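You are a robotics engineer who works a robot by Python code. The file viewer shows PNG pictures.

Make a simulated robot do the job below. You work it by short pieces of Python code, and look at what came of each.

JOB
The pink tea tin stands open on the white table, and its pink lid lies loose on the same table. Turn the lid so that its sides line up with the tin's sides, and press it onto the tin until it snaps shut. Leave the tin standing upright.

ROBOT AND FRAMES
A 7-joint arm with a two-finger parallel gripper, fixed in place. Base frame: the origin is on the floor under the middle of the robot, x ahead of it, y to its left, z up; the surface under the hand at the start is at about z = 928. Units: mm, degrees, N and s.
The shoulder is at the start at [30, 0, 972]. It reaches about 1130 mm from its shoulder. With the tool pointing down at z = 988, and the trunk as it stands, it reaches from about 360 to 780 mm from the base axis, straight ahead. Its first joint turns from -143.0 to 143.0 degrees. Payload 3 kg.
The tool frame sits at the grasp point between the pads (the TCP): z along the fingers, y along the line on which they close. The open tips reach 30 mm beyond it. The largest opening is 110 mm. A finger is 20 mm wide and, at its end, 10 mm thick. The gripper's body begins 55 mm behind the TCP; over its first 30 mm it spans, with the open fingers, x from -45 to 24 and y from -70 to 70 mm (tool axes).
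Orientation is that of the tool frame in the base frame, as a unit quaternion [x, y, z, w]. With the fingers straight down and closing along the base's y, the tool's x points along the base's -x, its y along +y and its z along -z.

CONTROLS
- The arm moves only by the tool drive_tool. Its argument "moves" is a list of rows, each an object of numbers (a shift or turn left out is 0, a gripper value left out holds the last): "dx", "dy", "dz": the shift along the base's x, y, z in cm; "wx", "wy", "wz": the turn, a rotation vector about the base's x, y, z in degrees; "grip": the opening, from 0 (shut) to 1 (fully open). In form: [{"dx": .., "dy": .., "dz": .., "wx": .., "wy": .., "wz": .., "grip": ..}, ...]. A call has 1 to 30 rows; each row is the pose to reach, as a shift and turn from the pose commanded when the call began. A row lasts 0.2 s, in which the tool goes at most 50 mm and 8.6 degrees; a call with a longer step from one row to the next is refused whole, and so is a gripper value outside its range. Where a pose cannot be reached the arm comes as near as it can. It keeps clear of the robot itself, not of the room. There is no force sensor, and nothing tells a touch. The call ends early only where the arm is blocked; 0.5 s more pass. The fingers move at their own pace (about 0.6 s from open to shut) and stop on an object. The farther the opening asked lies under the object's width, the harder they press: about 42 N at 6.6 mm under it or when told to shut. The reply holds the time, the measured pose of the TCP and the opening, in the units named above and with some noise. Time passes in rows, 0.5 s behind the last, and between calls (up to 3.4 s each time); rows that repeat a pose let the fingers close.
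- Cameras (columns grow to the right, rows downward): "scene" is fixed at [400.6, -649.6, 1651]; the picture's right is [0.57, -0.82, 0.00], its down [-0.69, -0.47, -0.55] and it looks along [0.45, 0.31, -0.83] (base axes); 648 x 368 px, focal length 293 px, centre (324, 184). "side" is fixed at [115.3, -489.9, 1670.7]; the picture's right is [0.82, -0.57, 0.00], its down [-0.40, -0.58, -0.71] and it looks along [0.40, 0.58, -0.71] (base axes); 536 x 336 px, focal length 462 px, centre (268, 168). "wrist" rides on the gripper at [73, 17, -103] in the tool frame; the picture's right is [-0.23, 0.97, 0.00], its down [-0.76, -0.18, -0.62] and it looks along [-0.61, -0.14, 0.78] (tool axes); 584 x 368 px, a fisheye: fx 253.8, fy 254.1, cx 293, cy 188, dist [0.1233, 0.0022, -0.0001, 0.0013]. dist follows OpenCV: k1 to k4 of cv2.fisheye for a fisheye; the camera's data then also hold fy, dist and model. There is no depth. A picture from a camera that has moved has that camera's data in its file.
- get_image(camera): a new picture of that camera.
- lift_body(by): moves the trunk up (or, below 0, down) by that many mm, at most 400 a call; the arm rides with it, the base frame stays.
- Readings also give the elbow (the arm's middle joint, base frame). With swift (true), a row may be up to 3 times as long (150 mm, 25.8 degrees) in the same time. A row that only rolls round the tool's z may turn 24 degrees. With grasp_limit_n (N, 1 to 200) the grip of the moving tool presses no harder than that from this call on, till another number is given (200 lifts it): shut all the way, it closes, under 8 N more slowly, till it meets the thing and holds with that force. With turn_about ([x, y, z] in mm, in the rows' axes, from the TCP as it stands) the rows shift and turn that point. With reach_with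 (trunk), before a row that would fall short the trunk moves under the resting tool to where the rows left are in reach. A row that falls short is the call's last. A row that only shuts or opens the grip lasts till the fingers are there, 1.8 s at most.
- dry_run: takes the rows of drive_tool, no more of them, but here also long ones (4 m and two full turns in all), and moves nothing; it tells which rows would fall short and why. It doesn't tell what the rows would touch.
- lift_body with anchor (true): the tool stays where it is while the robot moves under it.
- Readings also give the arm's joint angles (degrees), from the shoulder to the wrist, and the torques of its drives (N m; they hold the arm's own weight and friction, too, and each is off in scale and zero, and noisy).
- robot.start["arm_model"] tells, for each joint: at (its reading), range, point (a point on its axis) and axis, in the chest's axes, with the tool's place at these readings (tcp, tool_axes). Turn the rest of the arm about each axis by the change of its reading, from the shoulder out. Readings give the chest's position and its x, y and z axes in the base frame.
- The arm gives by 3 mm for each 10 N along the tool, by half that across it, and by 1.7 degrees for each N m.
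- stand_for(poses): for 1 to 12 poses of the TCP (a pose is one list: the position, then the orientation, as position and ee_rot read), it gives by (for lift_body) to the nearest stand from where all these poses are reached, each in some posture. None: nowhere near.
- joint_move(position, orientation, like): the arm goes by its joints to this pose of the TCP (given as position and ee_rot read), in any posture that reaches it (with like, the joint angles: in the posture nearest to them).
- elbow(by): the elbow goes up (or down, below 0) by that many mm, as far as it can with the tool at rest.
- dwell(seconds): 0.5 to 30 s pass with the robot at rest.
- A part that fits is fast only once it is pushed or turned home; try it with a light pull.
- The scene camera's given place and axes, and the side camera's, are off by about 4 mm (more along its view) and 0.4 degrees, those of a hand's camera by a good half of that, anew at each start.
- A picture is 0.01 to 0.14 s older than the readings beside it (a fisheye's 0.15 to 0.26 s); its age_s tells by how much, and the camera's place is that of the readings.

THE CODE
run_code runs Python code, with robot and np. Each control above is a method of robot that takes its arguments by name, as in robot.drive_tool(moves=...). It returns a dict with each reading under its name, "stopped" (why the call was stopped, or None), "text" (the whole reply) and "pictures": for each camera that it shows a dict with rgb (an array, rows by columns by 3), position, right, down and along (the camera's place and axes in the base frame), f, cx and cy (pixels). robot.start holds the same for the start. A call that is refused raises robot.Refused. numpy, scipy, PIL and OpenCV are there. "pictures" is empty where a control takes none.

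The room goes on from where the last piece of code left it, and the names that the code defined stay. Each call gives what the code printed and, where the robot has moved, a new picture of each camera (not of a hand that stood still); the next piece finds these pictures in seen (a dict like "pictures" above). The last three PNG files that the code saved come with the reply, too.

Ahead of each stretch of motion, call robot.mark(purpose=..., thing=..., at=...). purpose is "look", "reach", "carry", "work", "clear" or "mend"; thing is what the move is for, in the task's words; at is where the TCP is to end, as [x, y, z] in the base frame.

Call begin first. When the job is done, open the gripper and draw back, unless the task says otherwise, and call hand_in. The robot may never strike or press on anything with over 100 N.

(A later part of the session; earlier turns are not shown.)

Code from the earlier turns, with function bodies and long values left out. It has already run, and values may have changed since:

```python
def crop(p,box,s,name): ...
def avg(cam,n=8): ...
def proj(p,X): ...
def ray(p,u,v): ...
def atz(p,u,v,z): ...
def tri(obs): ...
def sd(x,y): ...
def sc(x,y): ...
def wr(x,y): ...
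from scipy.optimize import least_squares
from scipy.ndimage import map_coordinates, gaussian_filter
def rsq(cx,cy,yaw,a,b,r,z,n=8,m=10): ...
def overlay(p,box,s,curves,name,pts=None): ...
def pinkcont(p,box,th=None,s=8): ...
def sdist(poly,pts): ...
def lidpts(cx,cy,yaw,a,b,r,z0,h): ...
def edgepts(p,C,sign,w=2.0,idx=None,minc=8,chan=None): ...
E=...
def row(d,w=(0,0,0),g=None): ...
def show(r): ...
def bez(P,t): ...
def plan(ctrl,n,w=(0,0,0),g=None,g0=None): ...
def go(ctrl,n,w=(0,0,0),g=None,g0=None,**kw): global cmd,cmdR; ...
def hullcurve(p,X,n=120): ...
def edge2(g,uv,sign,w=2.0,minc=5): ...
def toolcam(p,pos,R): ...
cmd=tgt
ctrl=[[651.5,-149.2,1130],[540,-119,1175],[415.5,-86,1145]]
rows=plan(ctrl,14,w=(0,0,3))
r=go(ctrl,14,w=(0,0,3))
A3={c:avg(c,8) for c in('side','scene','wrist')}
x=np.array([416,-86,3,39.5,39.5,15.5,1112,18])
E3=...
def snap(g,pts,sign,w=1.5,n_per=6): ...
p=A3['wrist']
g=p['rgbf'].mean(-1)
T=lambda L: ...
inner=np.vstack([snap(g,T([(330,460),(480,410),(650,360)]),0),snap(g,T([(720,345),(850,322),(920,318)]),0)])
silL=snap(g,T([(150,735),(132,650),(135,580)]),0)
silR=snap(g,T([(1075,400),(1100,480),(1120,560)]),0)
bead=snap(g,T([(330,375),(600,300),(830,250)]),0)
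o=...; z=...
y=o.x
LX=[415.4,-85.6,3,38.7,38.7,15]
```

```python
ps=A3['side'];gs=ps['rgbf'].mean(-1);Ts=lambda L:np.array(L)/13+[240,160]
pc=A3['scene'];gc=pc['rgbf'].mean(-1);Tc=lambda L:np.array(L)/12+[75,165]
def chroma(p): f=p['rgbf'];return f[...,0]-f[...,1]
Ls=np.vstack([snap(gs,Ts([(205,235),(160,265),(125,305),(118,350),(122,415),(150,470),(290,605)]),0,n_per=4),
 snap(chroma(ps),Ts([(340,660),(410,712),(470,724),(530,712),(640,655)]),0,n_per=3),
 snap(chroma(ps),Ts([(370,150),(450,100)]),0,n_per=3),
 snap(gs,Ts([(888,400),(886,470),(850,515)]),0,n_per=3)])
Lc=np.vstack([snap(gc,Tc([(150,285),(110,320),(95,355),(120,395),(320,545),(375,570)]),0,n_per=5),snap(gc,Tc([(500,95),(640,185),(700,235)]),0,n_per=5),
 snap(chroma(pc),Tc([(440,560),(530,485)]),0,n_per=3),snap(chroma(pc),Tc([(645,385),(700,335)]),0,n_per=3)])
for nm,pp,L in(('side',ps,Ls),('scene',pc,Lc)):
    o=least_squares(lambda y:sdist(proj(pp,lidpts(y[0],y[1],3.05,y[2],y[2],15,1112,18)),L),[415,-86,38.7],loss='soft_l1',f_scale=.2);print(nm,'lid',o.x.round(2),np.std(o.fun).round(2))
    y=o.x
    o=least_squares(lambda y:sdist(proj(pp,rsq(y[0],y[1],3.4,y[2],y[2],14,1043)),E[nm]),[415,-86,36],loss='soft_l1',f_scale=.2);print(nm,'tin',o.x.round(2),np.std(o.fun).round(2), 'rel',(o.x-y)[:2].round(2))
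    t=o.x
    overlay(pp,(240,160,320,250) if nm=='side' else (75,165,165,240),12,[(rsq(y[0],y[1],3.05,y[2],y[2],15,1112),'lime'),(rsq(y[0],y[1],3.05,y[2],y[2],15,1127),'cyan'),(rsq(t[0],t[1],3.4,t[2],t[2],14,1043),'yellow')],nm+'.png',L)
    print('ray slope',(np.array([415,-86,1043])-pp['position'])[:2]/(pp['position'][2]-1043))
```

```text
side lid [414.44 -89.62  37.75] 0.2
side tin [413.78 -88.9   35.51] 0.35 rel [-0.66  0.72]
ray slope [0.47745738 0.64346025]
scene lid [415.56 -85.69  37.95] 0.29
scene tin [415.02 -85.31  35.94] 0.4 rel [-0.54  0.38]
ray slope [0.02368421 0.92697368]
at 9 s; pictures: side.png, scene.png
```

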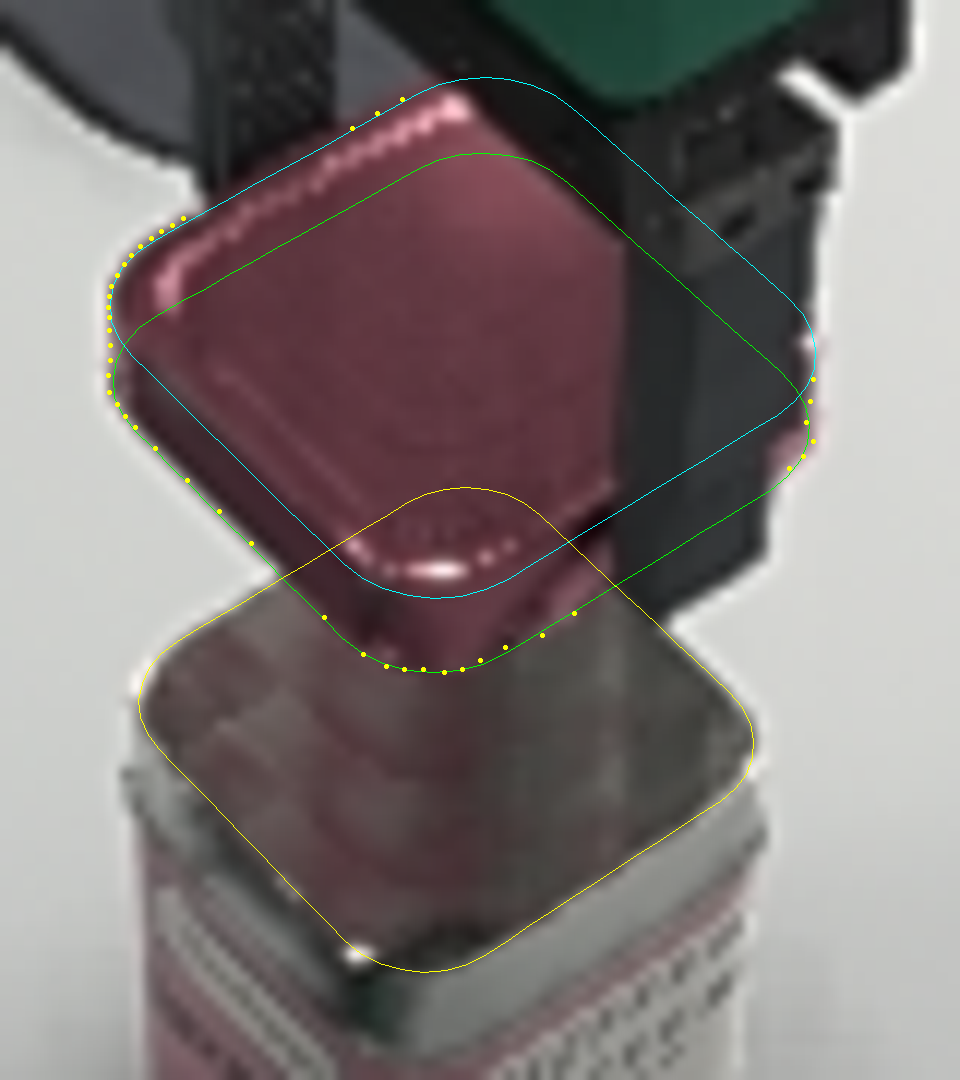

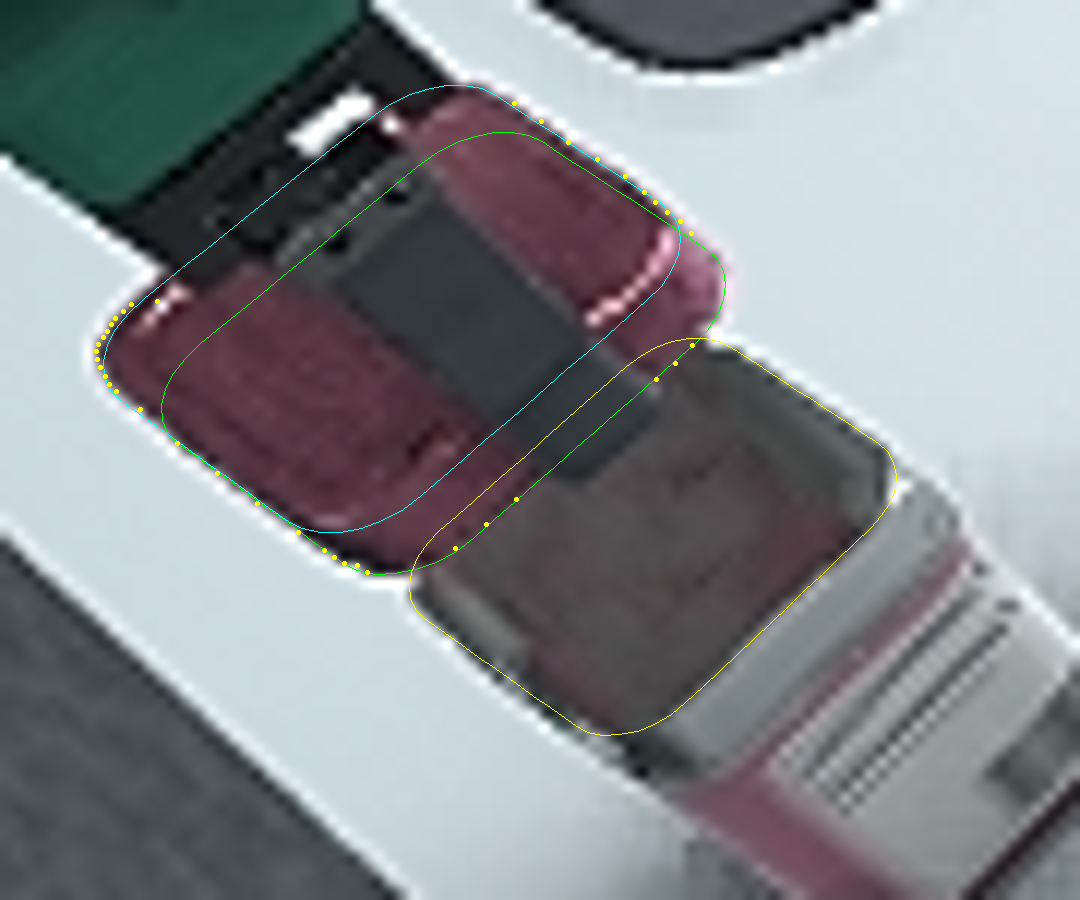

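```python
robot.mark(purpose='carry',thing='pink lid',at=[413,-83,1075])
r=go([[414,-83.2,1125],[414,-83.2,1080]],6,w=(0,0,0.5))
A4={c:avg(c,10) for c in('side','scene','wrist')};r4=r
print([A4['wrist'][k] for k in('position','right','down','along')])
crop(A4['side'],(235,180,325,285),10,'a.png')
crop(A4['wrist'],(205,25,375,135),7,'b.png')
crop(A4['scene'],(90,175,180,252),12,'c.png')
```

```text
{'stopped': None, 'time_s': 10.5, 'position': [414.2, -83.8, 1082.3], 'ee_rot': [-0.032, 0.999, -0.001, 0.001], 'opening': 80.9, 'joint angles': [11.1, 2.6, 2.2, 29.9, -5.6, 17.5, -11.9], 'joint torques': [-2.56, -9.03, -5.14, -1.3, -0.46, 0.09, -0.33], 'chest position': [1.0, -1.1, 1055.1]}
cmd [ 414.   -83.2 1080. ] rot err [-0.11 -0.12  0.17]
[array([ 338.9,  -71.1, 1185.7]), array([ 0.1663,  0.9861, -0.001 ]), array([ 0.7708, -0.1295,  0.6238]), array([ 0.615 , -0.1045, -0.7816])]
at 10 s; pictures: scene, wrist, side, a.png, b.png, c.png
```

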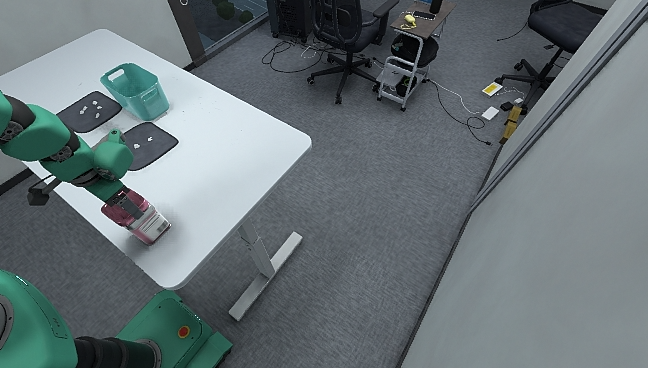

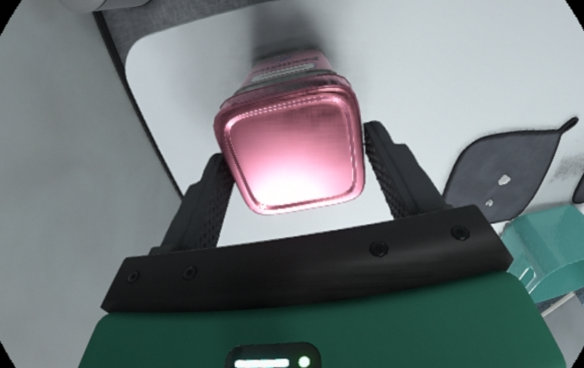

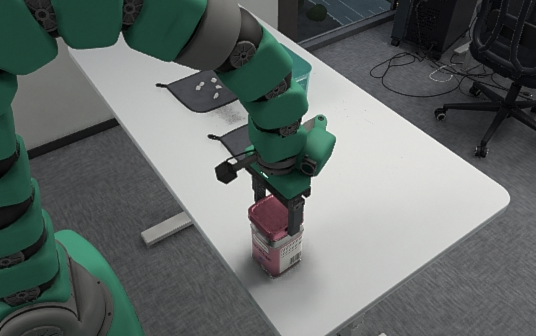

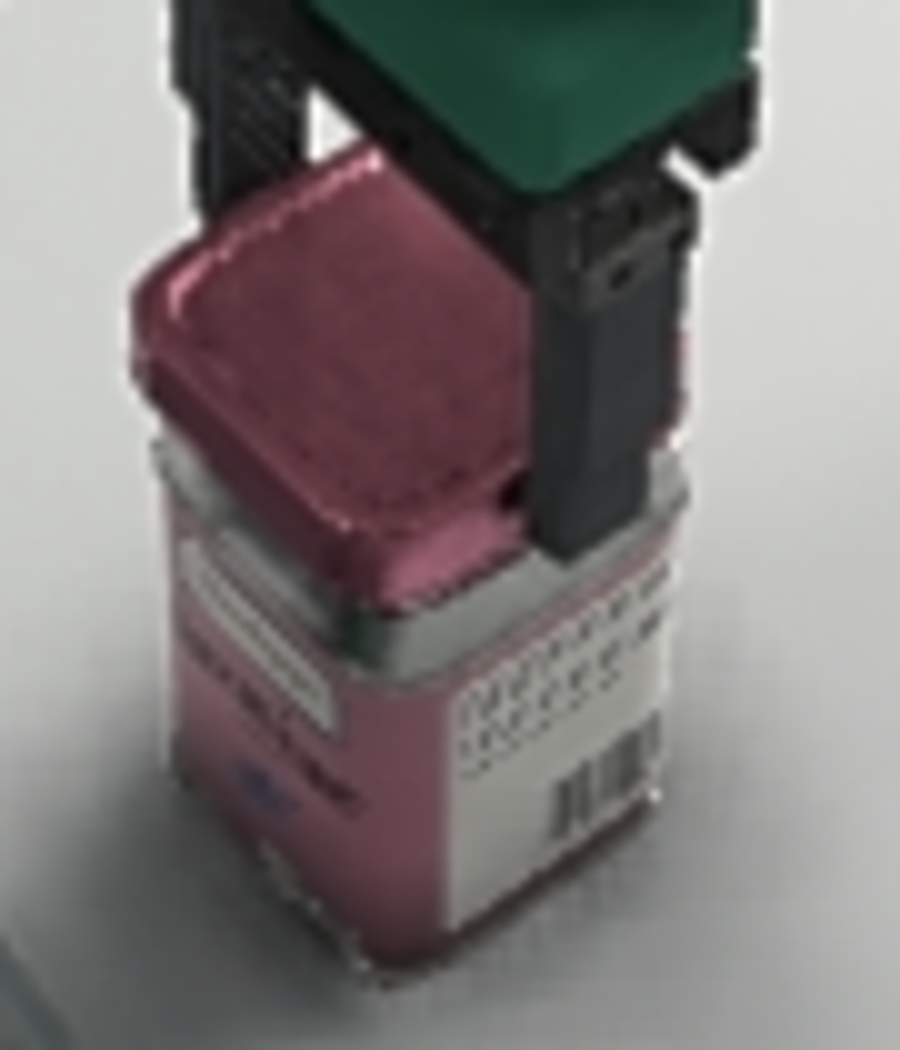

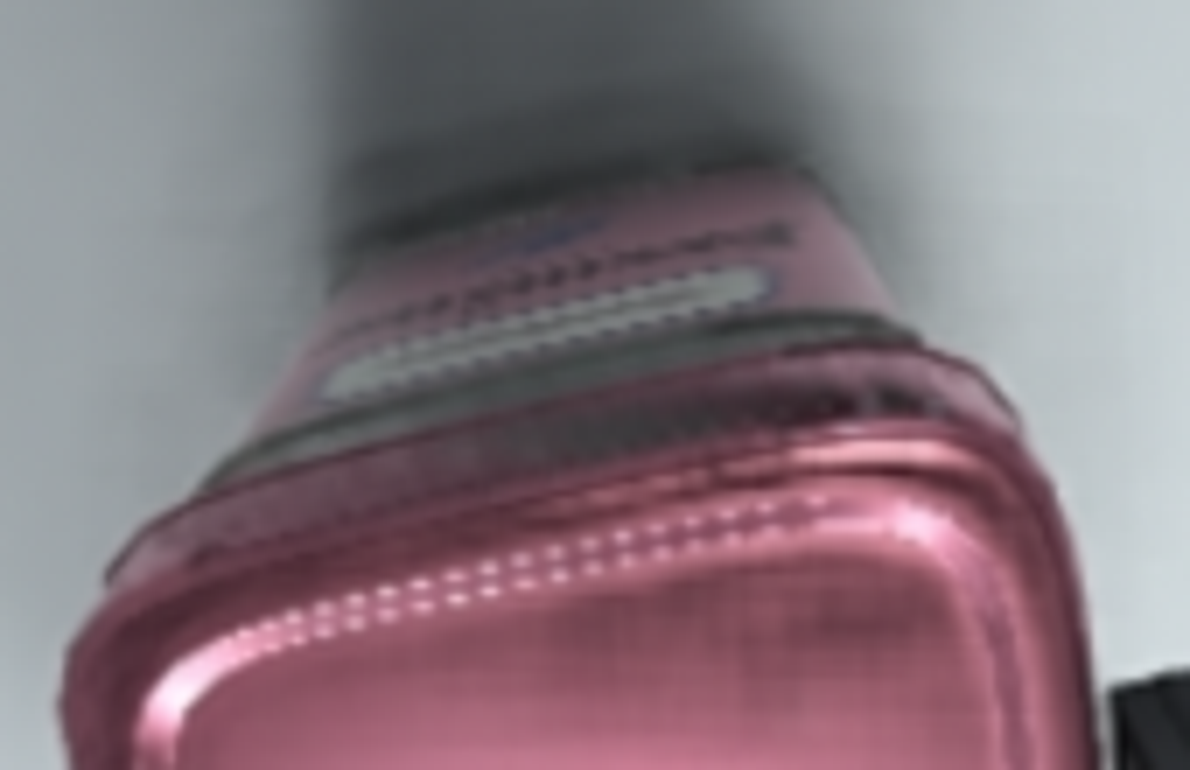

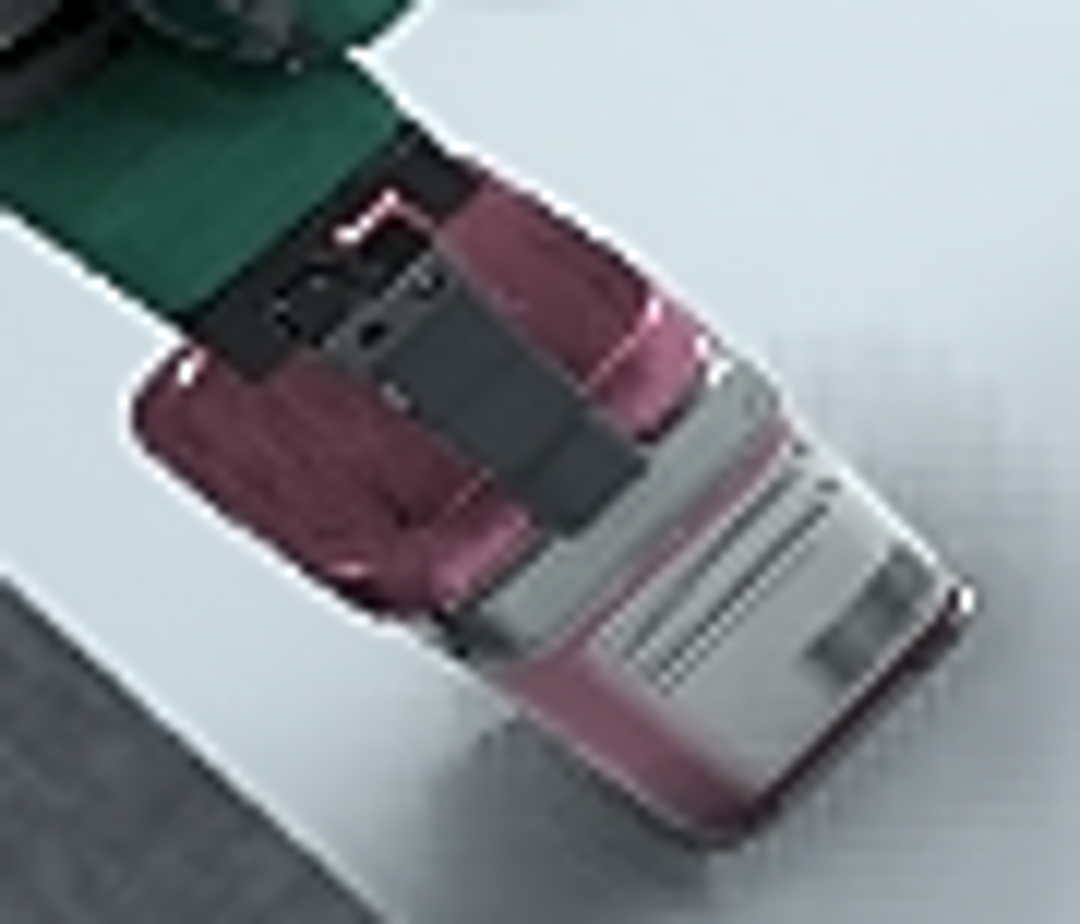

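```python
ps=A4['side'];gs=ps['rgbf'].mean(-1);Ts=lambda L:np.array(L)/10+[235,180]
pc=A4['scene'];gc=pc['rgbf'].mean(-1);Tc=lambda L:np.array(L)/12+[90,175]
Ls4=np.vstack([snap(gs,Ts([(200,238),(160,265),(135,300),(131,340),(135,380),(160,415)]),0,n_per=4),
 snap(chroma(ps),Ts([(175,430),(320,570)]),0,n_per=6),snap(chroma(ps),Ts([(345,598),(385,612),(420,602),(520,545)]),0,n_per=4),
 snap(gs,Ts([(312,165),(355,140)]),0,n_per=3),
 snap(gs,Ts([(690,335),(688,410),(672,438)]),0,n_per=3)])
Lc4=np.vstack([snap(gc,Tc([(180,345),(145,375),(130,410),(150,445),(350,595),(400,615)]),0,n_per=5),snap(gc,Tc([(480,168),(640,272),(690,320)]),0,n_per=5),
 snap(chroma(pc),Tc([(450,595),(530,530)]),0,n_per=3),snap(chroma(pc),Tc([(645,428),(700,375)]),0,n_per=3)])
for nm,pp,L in(('side',ps,Ls4),('scene',pc,Lc4)):
    o=least_squares(lambda y:sdist(proj(pp,lidpts(y[0],y[1],3.6,y[2],y[2],15,1048,18)),L),[415,-86,38.7],loss='soft_l1',f_scale=.2);print(nm,'lid',o.x.round(2),np.std(o.fun).round(2))
    y=o.x
    o=least_squares(lambda y:sdist(proj(pp,rsq(y[0],y[1],3.4,y[2],y[2],14,1040)),E[nm]),[415,-86,36],loss='soft_l1',f_scale=.2);print(nm,'tin',o.x.round(2),np.std(o.fun).round(2), 'rel',(o.x-y)[:2].round(2))
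    t=o.x
    overlay(pp,(235,180,325,270) if nm=='side' else (90,175,180,252),12,[(rsq(y[0],y[1],3.6,y[2],y[2],15,1048),'lime'),(rsq(y[0],y[1],3.6,y[2],y[2],15,1063),'cyan'),(rsq(t[0],t[1],3.4,t[2],t[2],14,1040),'yellow'),(rsq(t[0],t[1],3.4,38.2,38.2,15,1023),'red')],nm+'.png',L)
p=A4['wrist'];g=p['rgbf'].mean(-1);T=lambda L:np.array(L)/7+[205,25]
x=np.array([413,-83,3.6,38,38,15,1051.6,18])
for it in range(3):
    E4=edge2(p['rgbf'][...,1],hullcurve(p,lidpts(*x),160),0,w=3.5 if it==0 else 1.8)
    o=least_squares(lambda y:sdist(proj(p,lidpts(*y,1051.6,18)),E4),x[:6],loss='soft_l1',f_scale=.2);x[:6]=o.x
print('wrist lid',x.round(2),np.std(o.fun))
overlay(p,(215,35,365,125),8,[(rsq(*x[:6],1051.6),'lime'),(rsq(411.6,-82.65,3.6,38,38,15,1026),'red'),(rsq(411.6,-82.65,3.6,37,37,14,1020),'yellow'),(rsq(411.6,-82.65,3.6,37,37,14,932),'yellow')],'wr.png')
```

```text
side lid [411.49 -87.66  37.88] 0.23
side tin [415.21 -86.98  35.67] 0.35 rel [3.72 0.68]
scene lid [412.58 -83.78  37.92] 0.35
scene tin [415.09 -82.52  36.11] 0.41 rel [2.51 1.26]
wrist lid [ 411.74  -82.49    3.56   37.69   37.65   14.25 1051.6    18.  ] 0.5305397169403819
at 10 s; pictures: side.png, scene.png, wr.png
```

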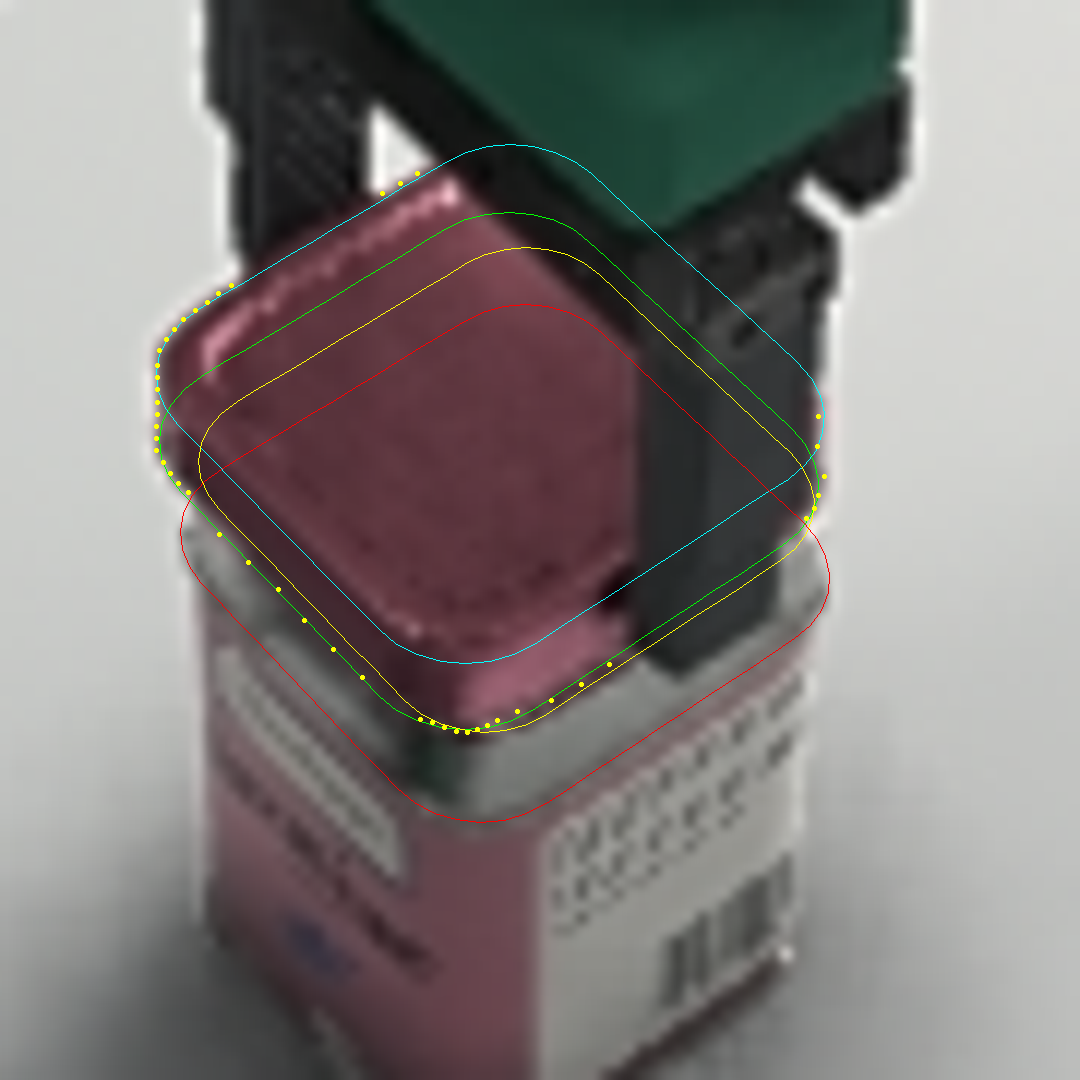

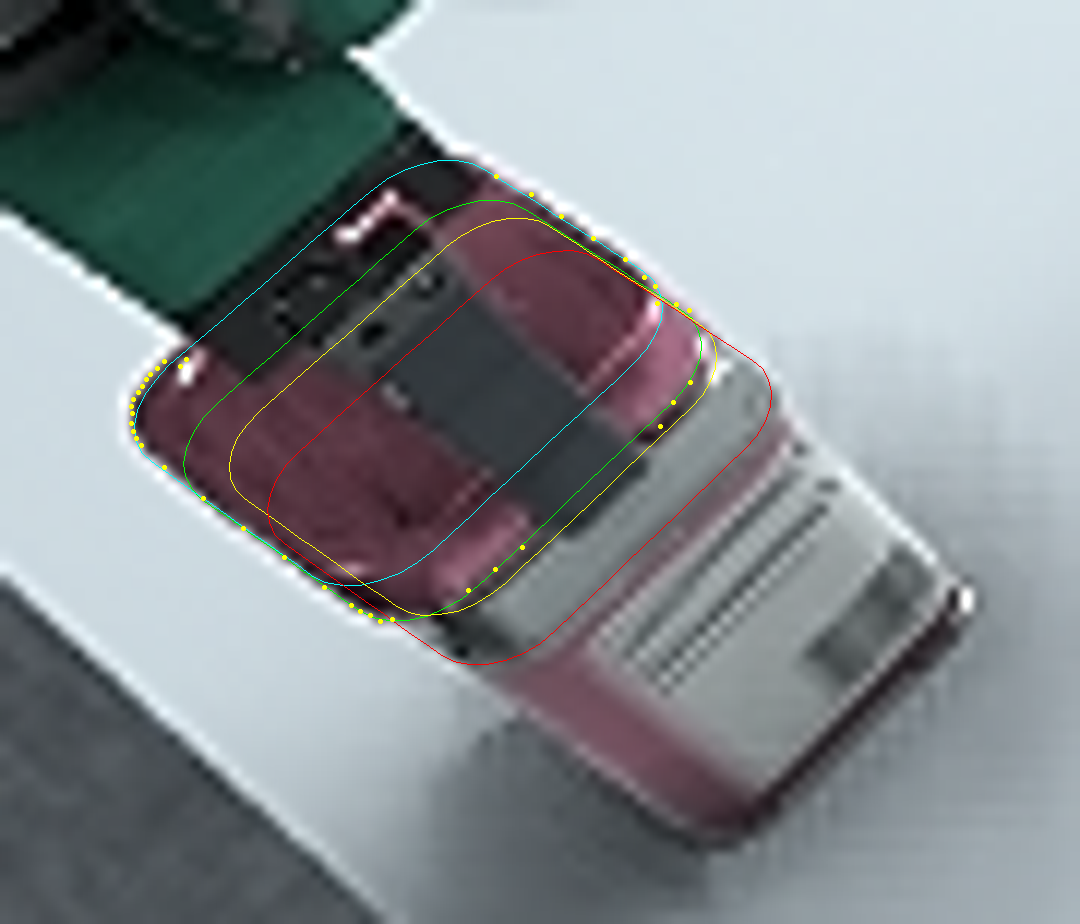

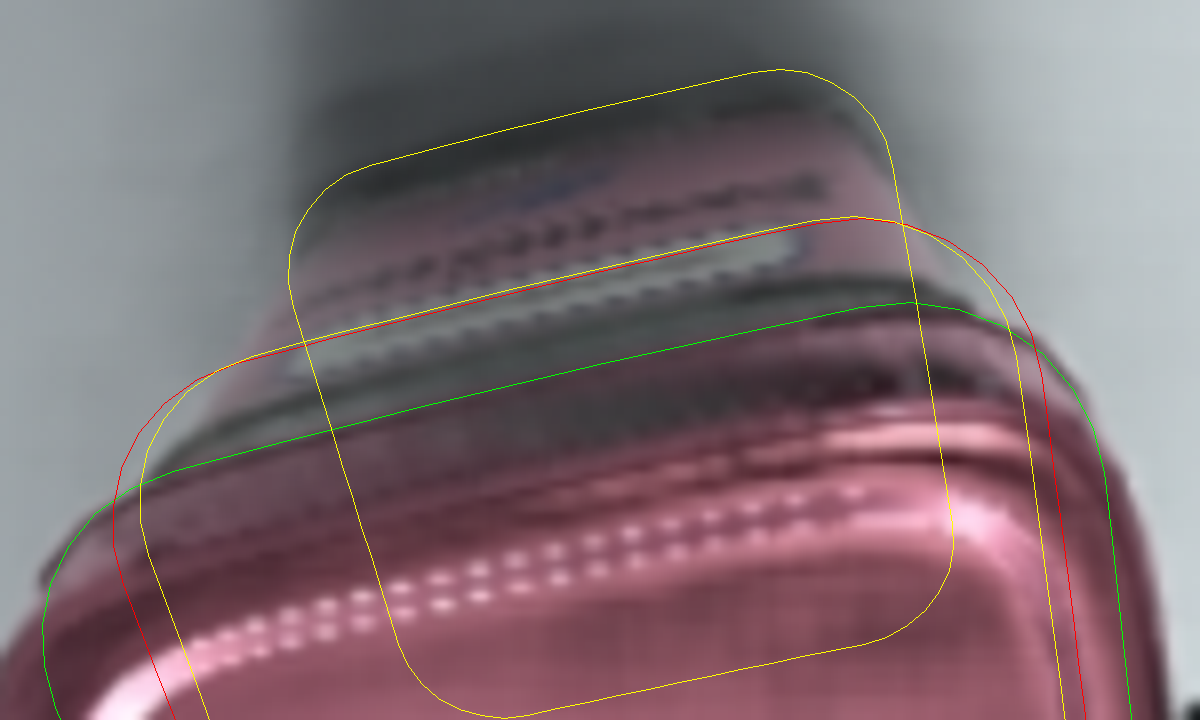

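```python
p=A4['wrist'];g=p['rgbf'].mean(-1);T=lambda L:np.array(L)/7+[205,25]
b4=np.vstack([snap(g,T([(340,405),(550,350),(760,310)]),0,w=1.5,n_per=8)])
b4c=np.vstack([snap(g,T([(200,485),(235,452),(290,422)]),0,w=1.2,n_per=4),snap(g,T([(810,310),(870,315),(915,335)]),0,w=1.2,n_per=4)])
body4=np.vstack([snap(chroma(p),T([(255,425),(320,310)]),0,w=2,n_per=8),snap(chroma(p),T([(830,200),(895,305)]),0,w=2,n_per=8)])
l4=np.vstack([snap(chroma(p),T([(260,470),(550,395),(800,345)]),0,w=2,n_per=8)])
l4c=np.vstack([snap(g,T([(105,580),(140,530),(190,497)]),0,w=1.5,n_per=4),snap(g,T([(930,348),(980,372),(1015,410)]),0,w=1.5,n_per=4)])
def line(P): k=np.polyfit(P[:,1]+82.6,P[:,0],1);return round(k[1],2),round(-np.degrees(np.arctan(k[0])),2)
for z in(1023,1026,1029):
    print(z,'A4 bead',line(np.array([atz(p,*q,z) for q in b4])),'A3 bead',line(np.array([atz(A3['wrist'],*q,z) for q in bead])))
print('lid near edge',line(np.array([atz(p,*q,1051.6) for q in l4])))
for a in(37.5,38.2):
    o=least_squares(lambda y:sdist(proj(p,rsq(y[0],y[1],y[2],a,a,14.5,1026)),np.vstack([b4,b4c])),[414,-83,3.6],loss='soft_l1',f_scale=.2);print('bead',a,o.x.round(2),np.std(o.fun).round(2))
t=o.x
o=least_squares(lambda y:sdist(proj(p,rsq(y[0],y[1],y[2],37.7,37.7,14.5,1051.6)),np.vstack([l4,l4c])),[414,-83,3.6],loss='soft_l1',f_scale=.2);print('lid',o.x.round(2),np.std(o.fun).round(2));y=o.x
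o=least_squares(lambda y:sdist(proj(p,np.vstack([rsq(414.5,y[0],3.6,y[1],y[1],13.5,z) for z in(932,1022)])),body4),[-83,37],loss='soft_l1',f_scale=.2);print('body',o.x.round(2),np.std(o.fun).round(2))
overlay(p,(215,35,365,125),8,[(rsq(*y,37.7,37.7,14.5,1051.6),'lime'),(rsq(*t,38.2,38.2,14.5,1026),'red')],'wr.png',np.vstack([b4,b4c,body4,l4,l4c]))
```

```text
1023 A4 bead (np.float64(376.43), np.float64(4.3)) A3 bead (np.float64(373.83), np.float64(3.41))
1026 A4 bead (np.float64(375.75), np.float64(4.3)) A3 bead (np.float64(373.4), np.float64(3.41))
1029 A4 bead (np.float64(375.07), np.float64(4.3)) A3 bead (np.float64(372.96), np.float64(3.41))
lid near edge (np.float64(373.83), np.float64(3.72))
bead 37.5 [413.92 -84.34   6.62] 1.2
bead 38.2 [414.68 -85.04   6.87] 1.27
lid [411.51 -82.11   3.6 ] 0.59
body [-83.35  36.34] 0.16
at 10 s; pictures: wr.png
```

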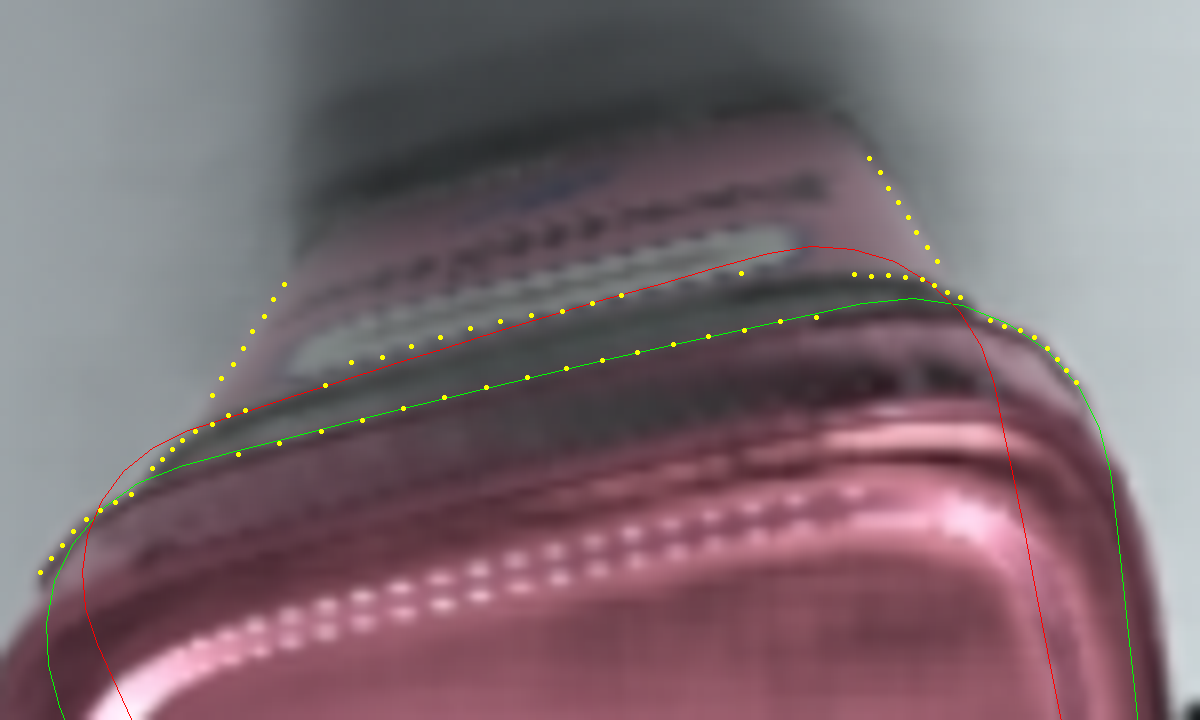

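```python
robot.mark(purpose='carry',thing='pink lid',at=[416.6,-83.8,1076])
r=go([[416.6,-83.8,1076.5]],2)
A5={c:avg(c,10) for c in('side','scene','wrist')};r5=r
print([A5['wrist'][k] for k in('position','right','down','along')])
def refit(A,zl,sh,Lprev,Aprev_z,name):
    out={}
    for nm,L,x0 in Lprev:
        pp=A[nm];g=pp['rgbf'].mean(-1);ch=chroma(pp)
        d=proj(pp,[x0[0]+sh[0],x0[1]+sh[1],zl+5])[0]-proj(pp,[x0[0],x0[1],Aprev_z+5])[0]
        L2=L(g,ch,d)
        o=least_squares(lambda y:sdist(proj(pp,lidpts(y[0],y[1],3.6,37.9,37.9,15,zl,18)),L2),[415,-86],loss='soft_l1',f_scale=.2);y=o.x
        t={'side':(415.21,-86.98),'scene':(415.09,-82.52)}[nm]
        print(nm,'lid',y.round(2),np.std(o.fun).round(2),'rel',(np.array(t)-y).round(2))
        overlay(pp,(240,185,315,260) if nm=='side' else (95,180,175,252),12,[(rsq(y[0],y[1],3.6,37.9,37.9,15,zl),'lime'),(rsq(t[0],t[1],3.4,38.2,38.2,15,1023),'red')],nm+'.png',L2)
def Lside(g,ch,d): return np.vstack([snap(g,Ts([(200,238),(160,265),(135,300),(131,340),(135,380),(150,405)])+d,0,n_per=4),snap(ch,Ts([(175,430),(320,570)])+d,0,n_per=6),snap(ch,Ts([(345,598),(385,612),(420,602),(520,545)])+d,0,n_per=4),snap(g,Ts([(312,165),(355,140)])+d,0,n_per=3),snap(g,Ts([(690,335),(688,410)])+d,0,n_per=4)])
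def Lscene(g,ch,d): return np.vstack([snap(g,Tc([(180,345),(145,375),(130,410),(150,445),(350,595)])+d,0,n_per=5),snap(g,Tc([(480,168),(640,272),(680,310)])+d,0,n_per=5),snap(ch,Tc([(450,595),(530,530)])+d,0,n_per=3),snap(ch,Tc([(645,428),(700,375)])+d,0,n_per=3)])
LP=[('side',Lside,(411.5,-87.7)),('scene',Lscene,(412.6,-83.8))]
refit(A5,1042.5,(3.5,0.6),LP,1048,'')
def wristfit(p):
    zl=p['position'][2]-134.1
    g=p['rgbf'].mean(-1);T=lambda L:np.array(L)/7+[205,25]
    x=np.array([p['position'][0]+72.8,p['position'][1]-11.4,3.6,37.7,37.7,14.3,zl,18])
    for it in range(2):
        E4=edge2(p['rgbf'][...,1],hullcurve(p,lidpts(*x),160),0,w=1.8)
        o=least_squares(lambda y:sdist(proj(p,lidpts(*y,zl,18)),E4),x[:6],loss='soft_l1',f_scale=.2);x[:6]=o.x
    print('wrist lid',x.round(2),np.std(o.fun))
    overlay(p,(215,30,365,125),8,[(rsq(*x[:6],zl),'lime'),(rsq(x[0],x[1],x[2],37.7,37.7,14.5,zl-20),'red'),(rsq(x[0],x[1],x[2],36.4,36.4,13.5,zl-26),'yellow'),(rsq(x[0],x[1],x[2],36.4,36.4,13.5,932),'yellow')],'wr.png')
wristfit(A5['wrist'])
```

```text
{'stopped': None, 'time_s': 11.4, 'position': [416.0, -84.0, 1078.9], 'ee_rot': [-0.032, 0.999, -0.001, 0.0], 'opening': 80.9, 'joint angles': [11.1, 2.8, 2.2, 29.9, -5.6, 17.4, -11.9], 'joint torques': [-2.41, -9.72, -5.37, -2.23, -0.41, 0.42, -0.3], 'chest position': [1.0, -1.1, 1055.1]}
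cmd [ 416.6  -83.8 1076.5] rot err [-0.11 -0.    0.17]
[array([ 341.8,  -71.4, 1180.7]), array([ 0.1662,  0.9861, -0.0012]), array([ 0.7707, -0.1291,  0.624 ]), array([ 0.6151, -0.1046, -0.7814])]
side lid [415.56 -86.46] 0.2 rel [-0.35 -0.52]
scene lid [415.49 -81.65] 0.4 rel [-0.4  -0.87]
wrist lid [ 414.68  -82.85    3.58   37.69   37.7    14.76 1046.6    18.  ] 0.5342720032088092
at 11 s; pictures: scene, wrist, side, side.png, scene.png, wr.png
```

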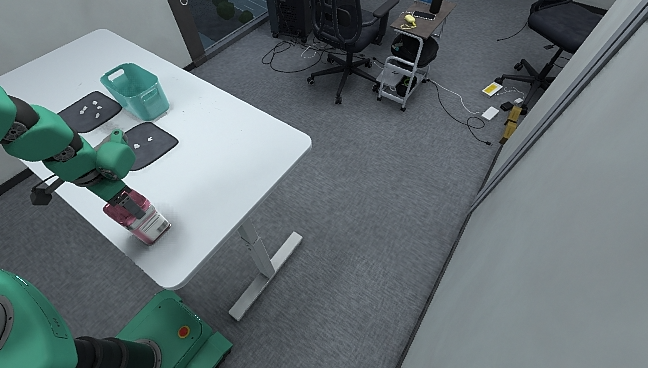

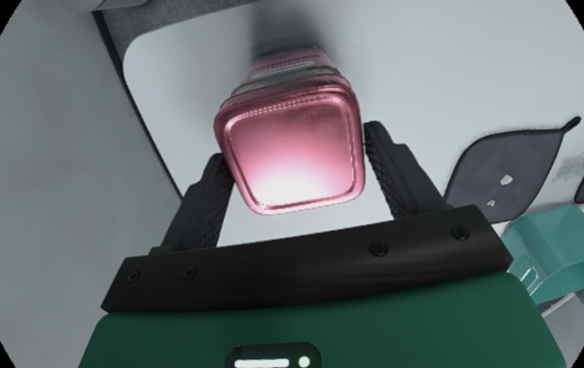

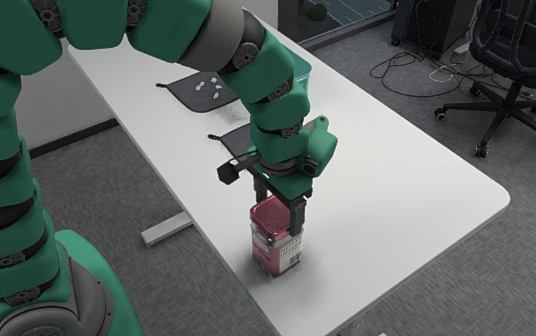

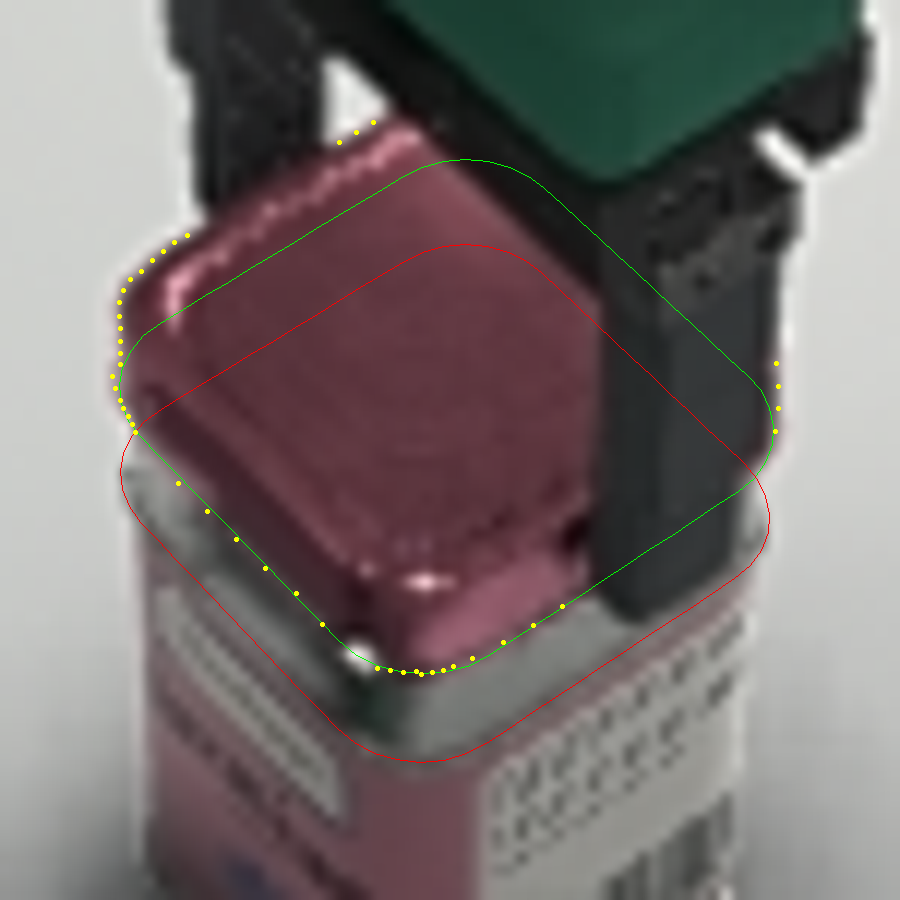

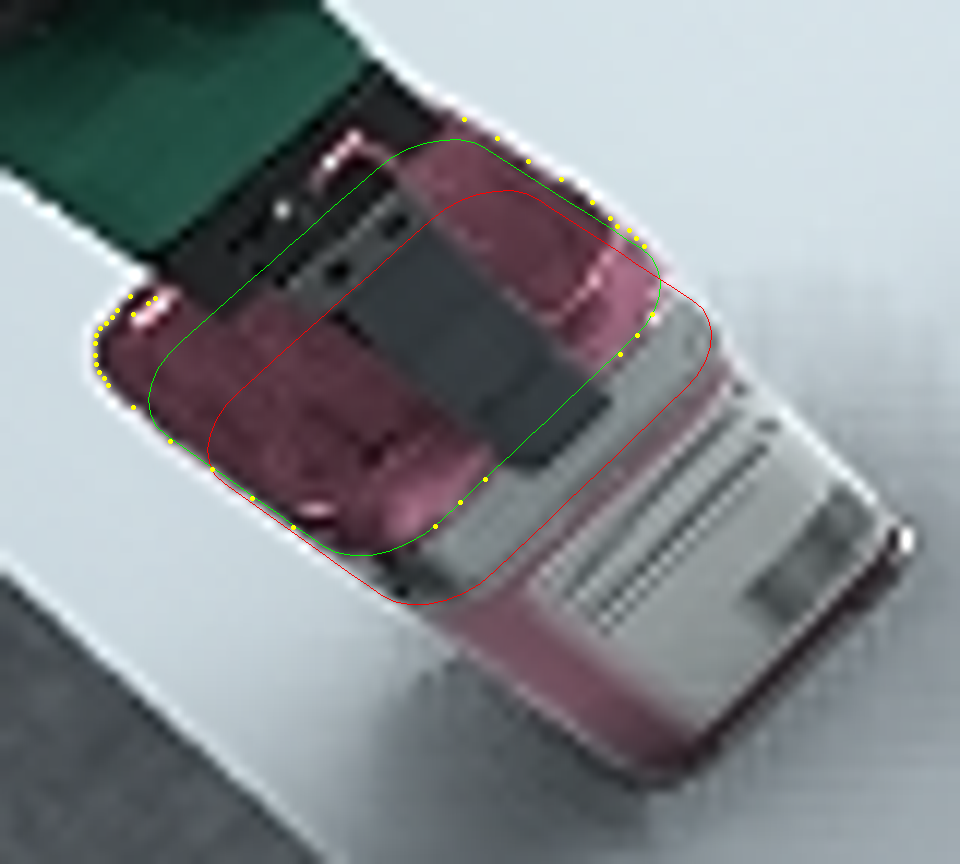

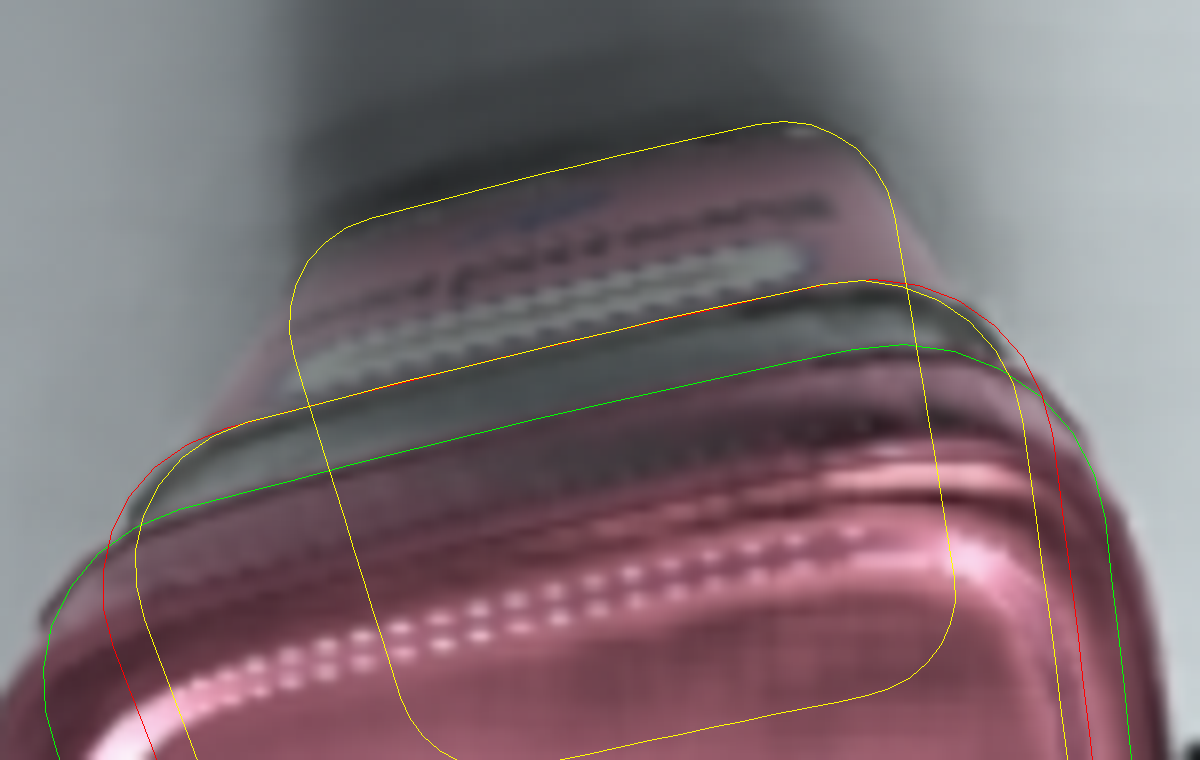

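```python
robot.mark(purpose='work',thing='pink lid onto the tea tin',at=[416.5,-83.9,1060])
r=go([[416.5,-83.9,1061]],5)
A6={c:avg(c,8) for c in('side','scene','wrist')};r6=r
print(A6['wrist']['position'])
crop(A6['side'],(235,180,325,285),10,'a.png')
crop(A6['wrist'],(190,25,400,235),5,'b.png')
crop(A6['scene'],(90,175,180,252),12,'c.png')
```

```text
{'stopped': None, 'time_s': 12.7, 'position': [415.8, -84.8, 1063.7], 'ee_rot': [-0.032, 0.999, -0.001, 0.001], 'opening': 80.9, 'joint angles': [11.3, 3.2, 2.2, 30.4, -5.7, 16.3, -11.9], 'joint torques': [-2.96, -9.1, -5.34, -1.68, -0.33, 0.11, -0.27], 'chest position': [0.9, -1.0, 1055.1]}
cmd [ 416.5  -83.9 1061. ] rot err [-0.11 -0.12  0.17]
[ 340.   -71.4 1165.5]
at 13 s; pictures: scene, wrist, side, a.png, b.png, c.png
```

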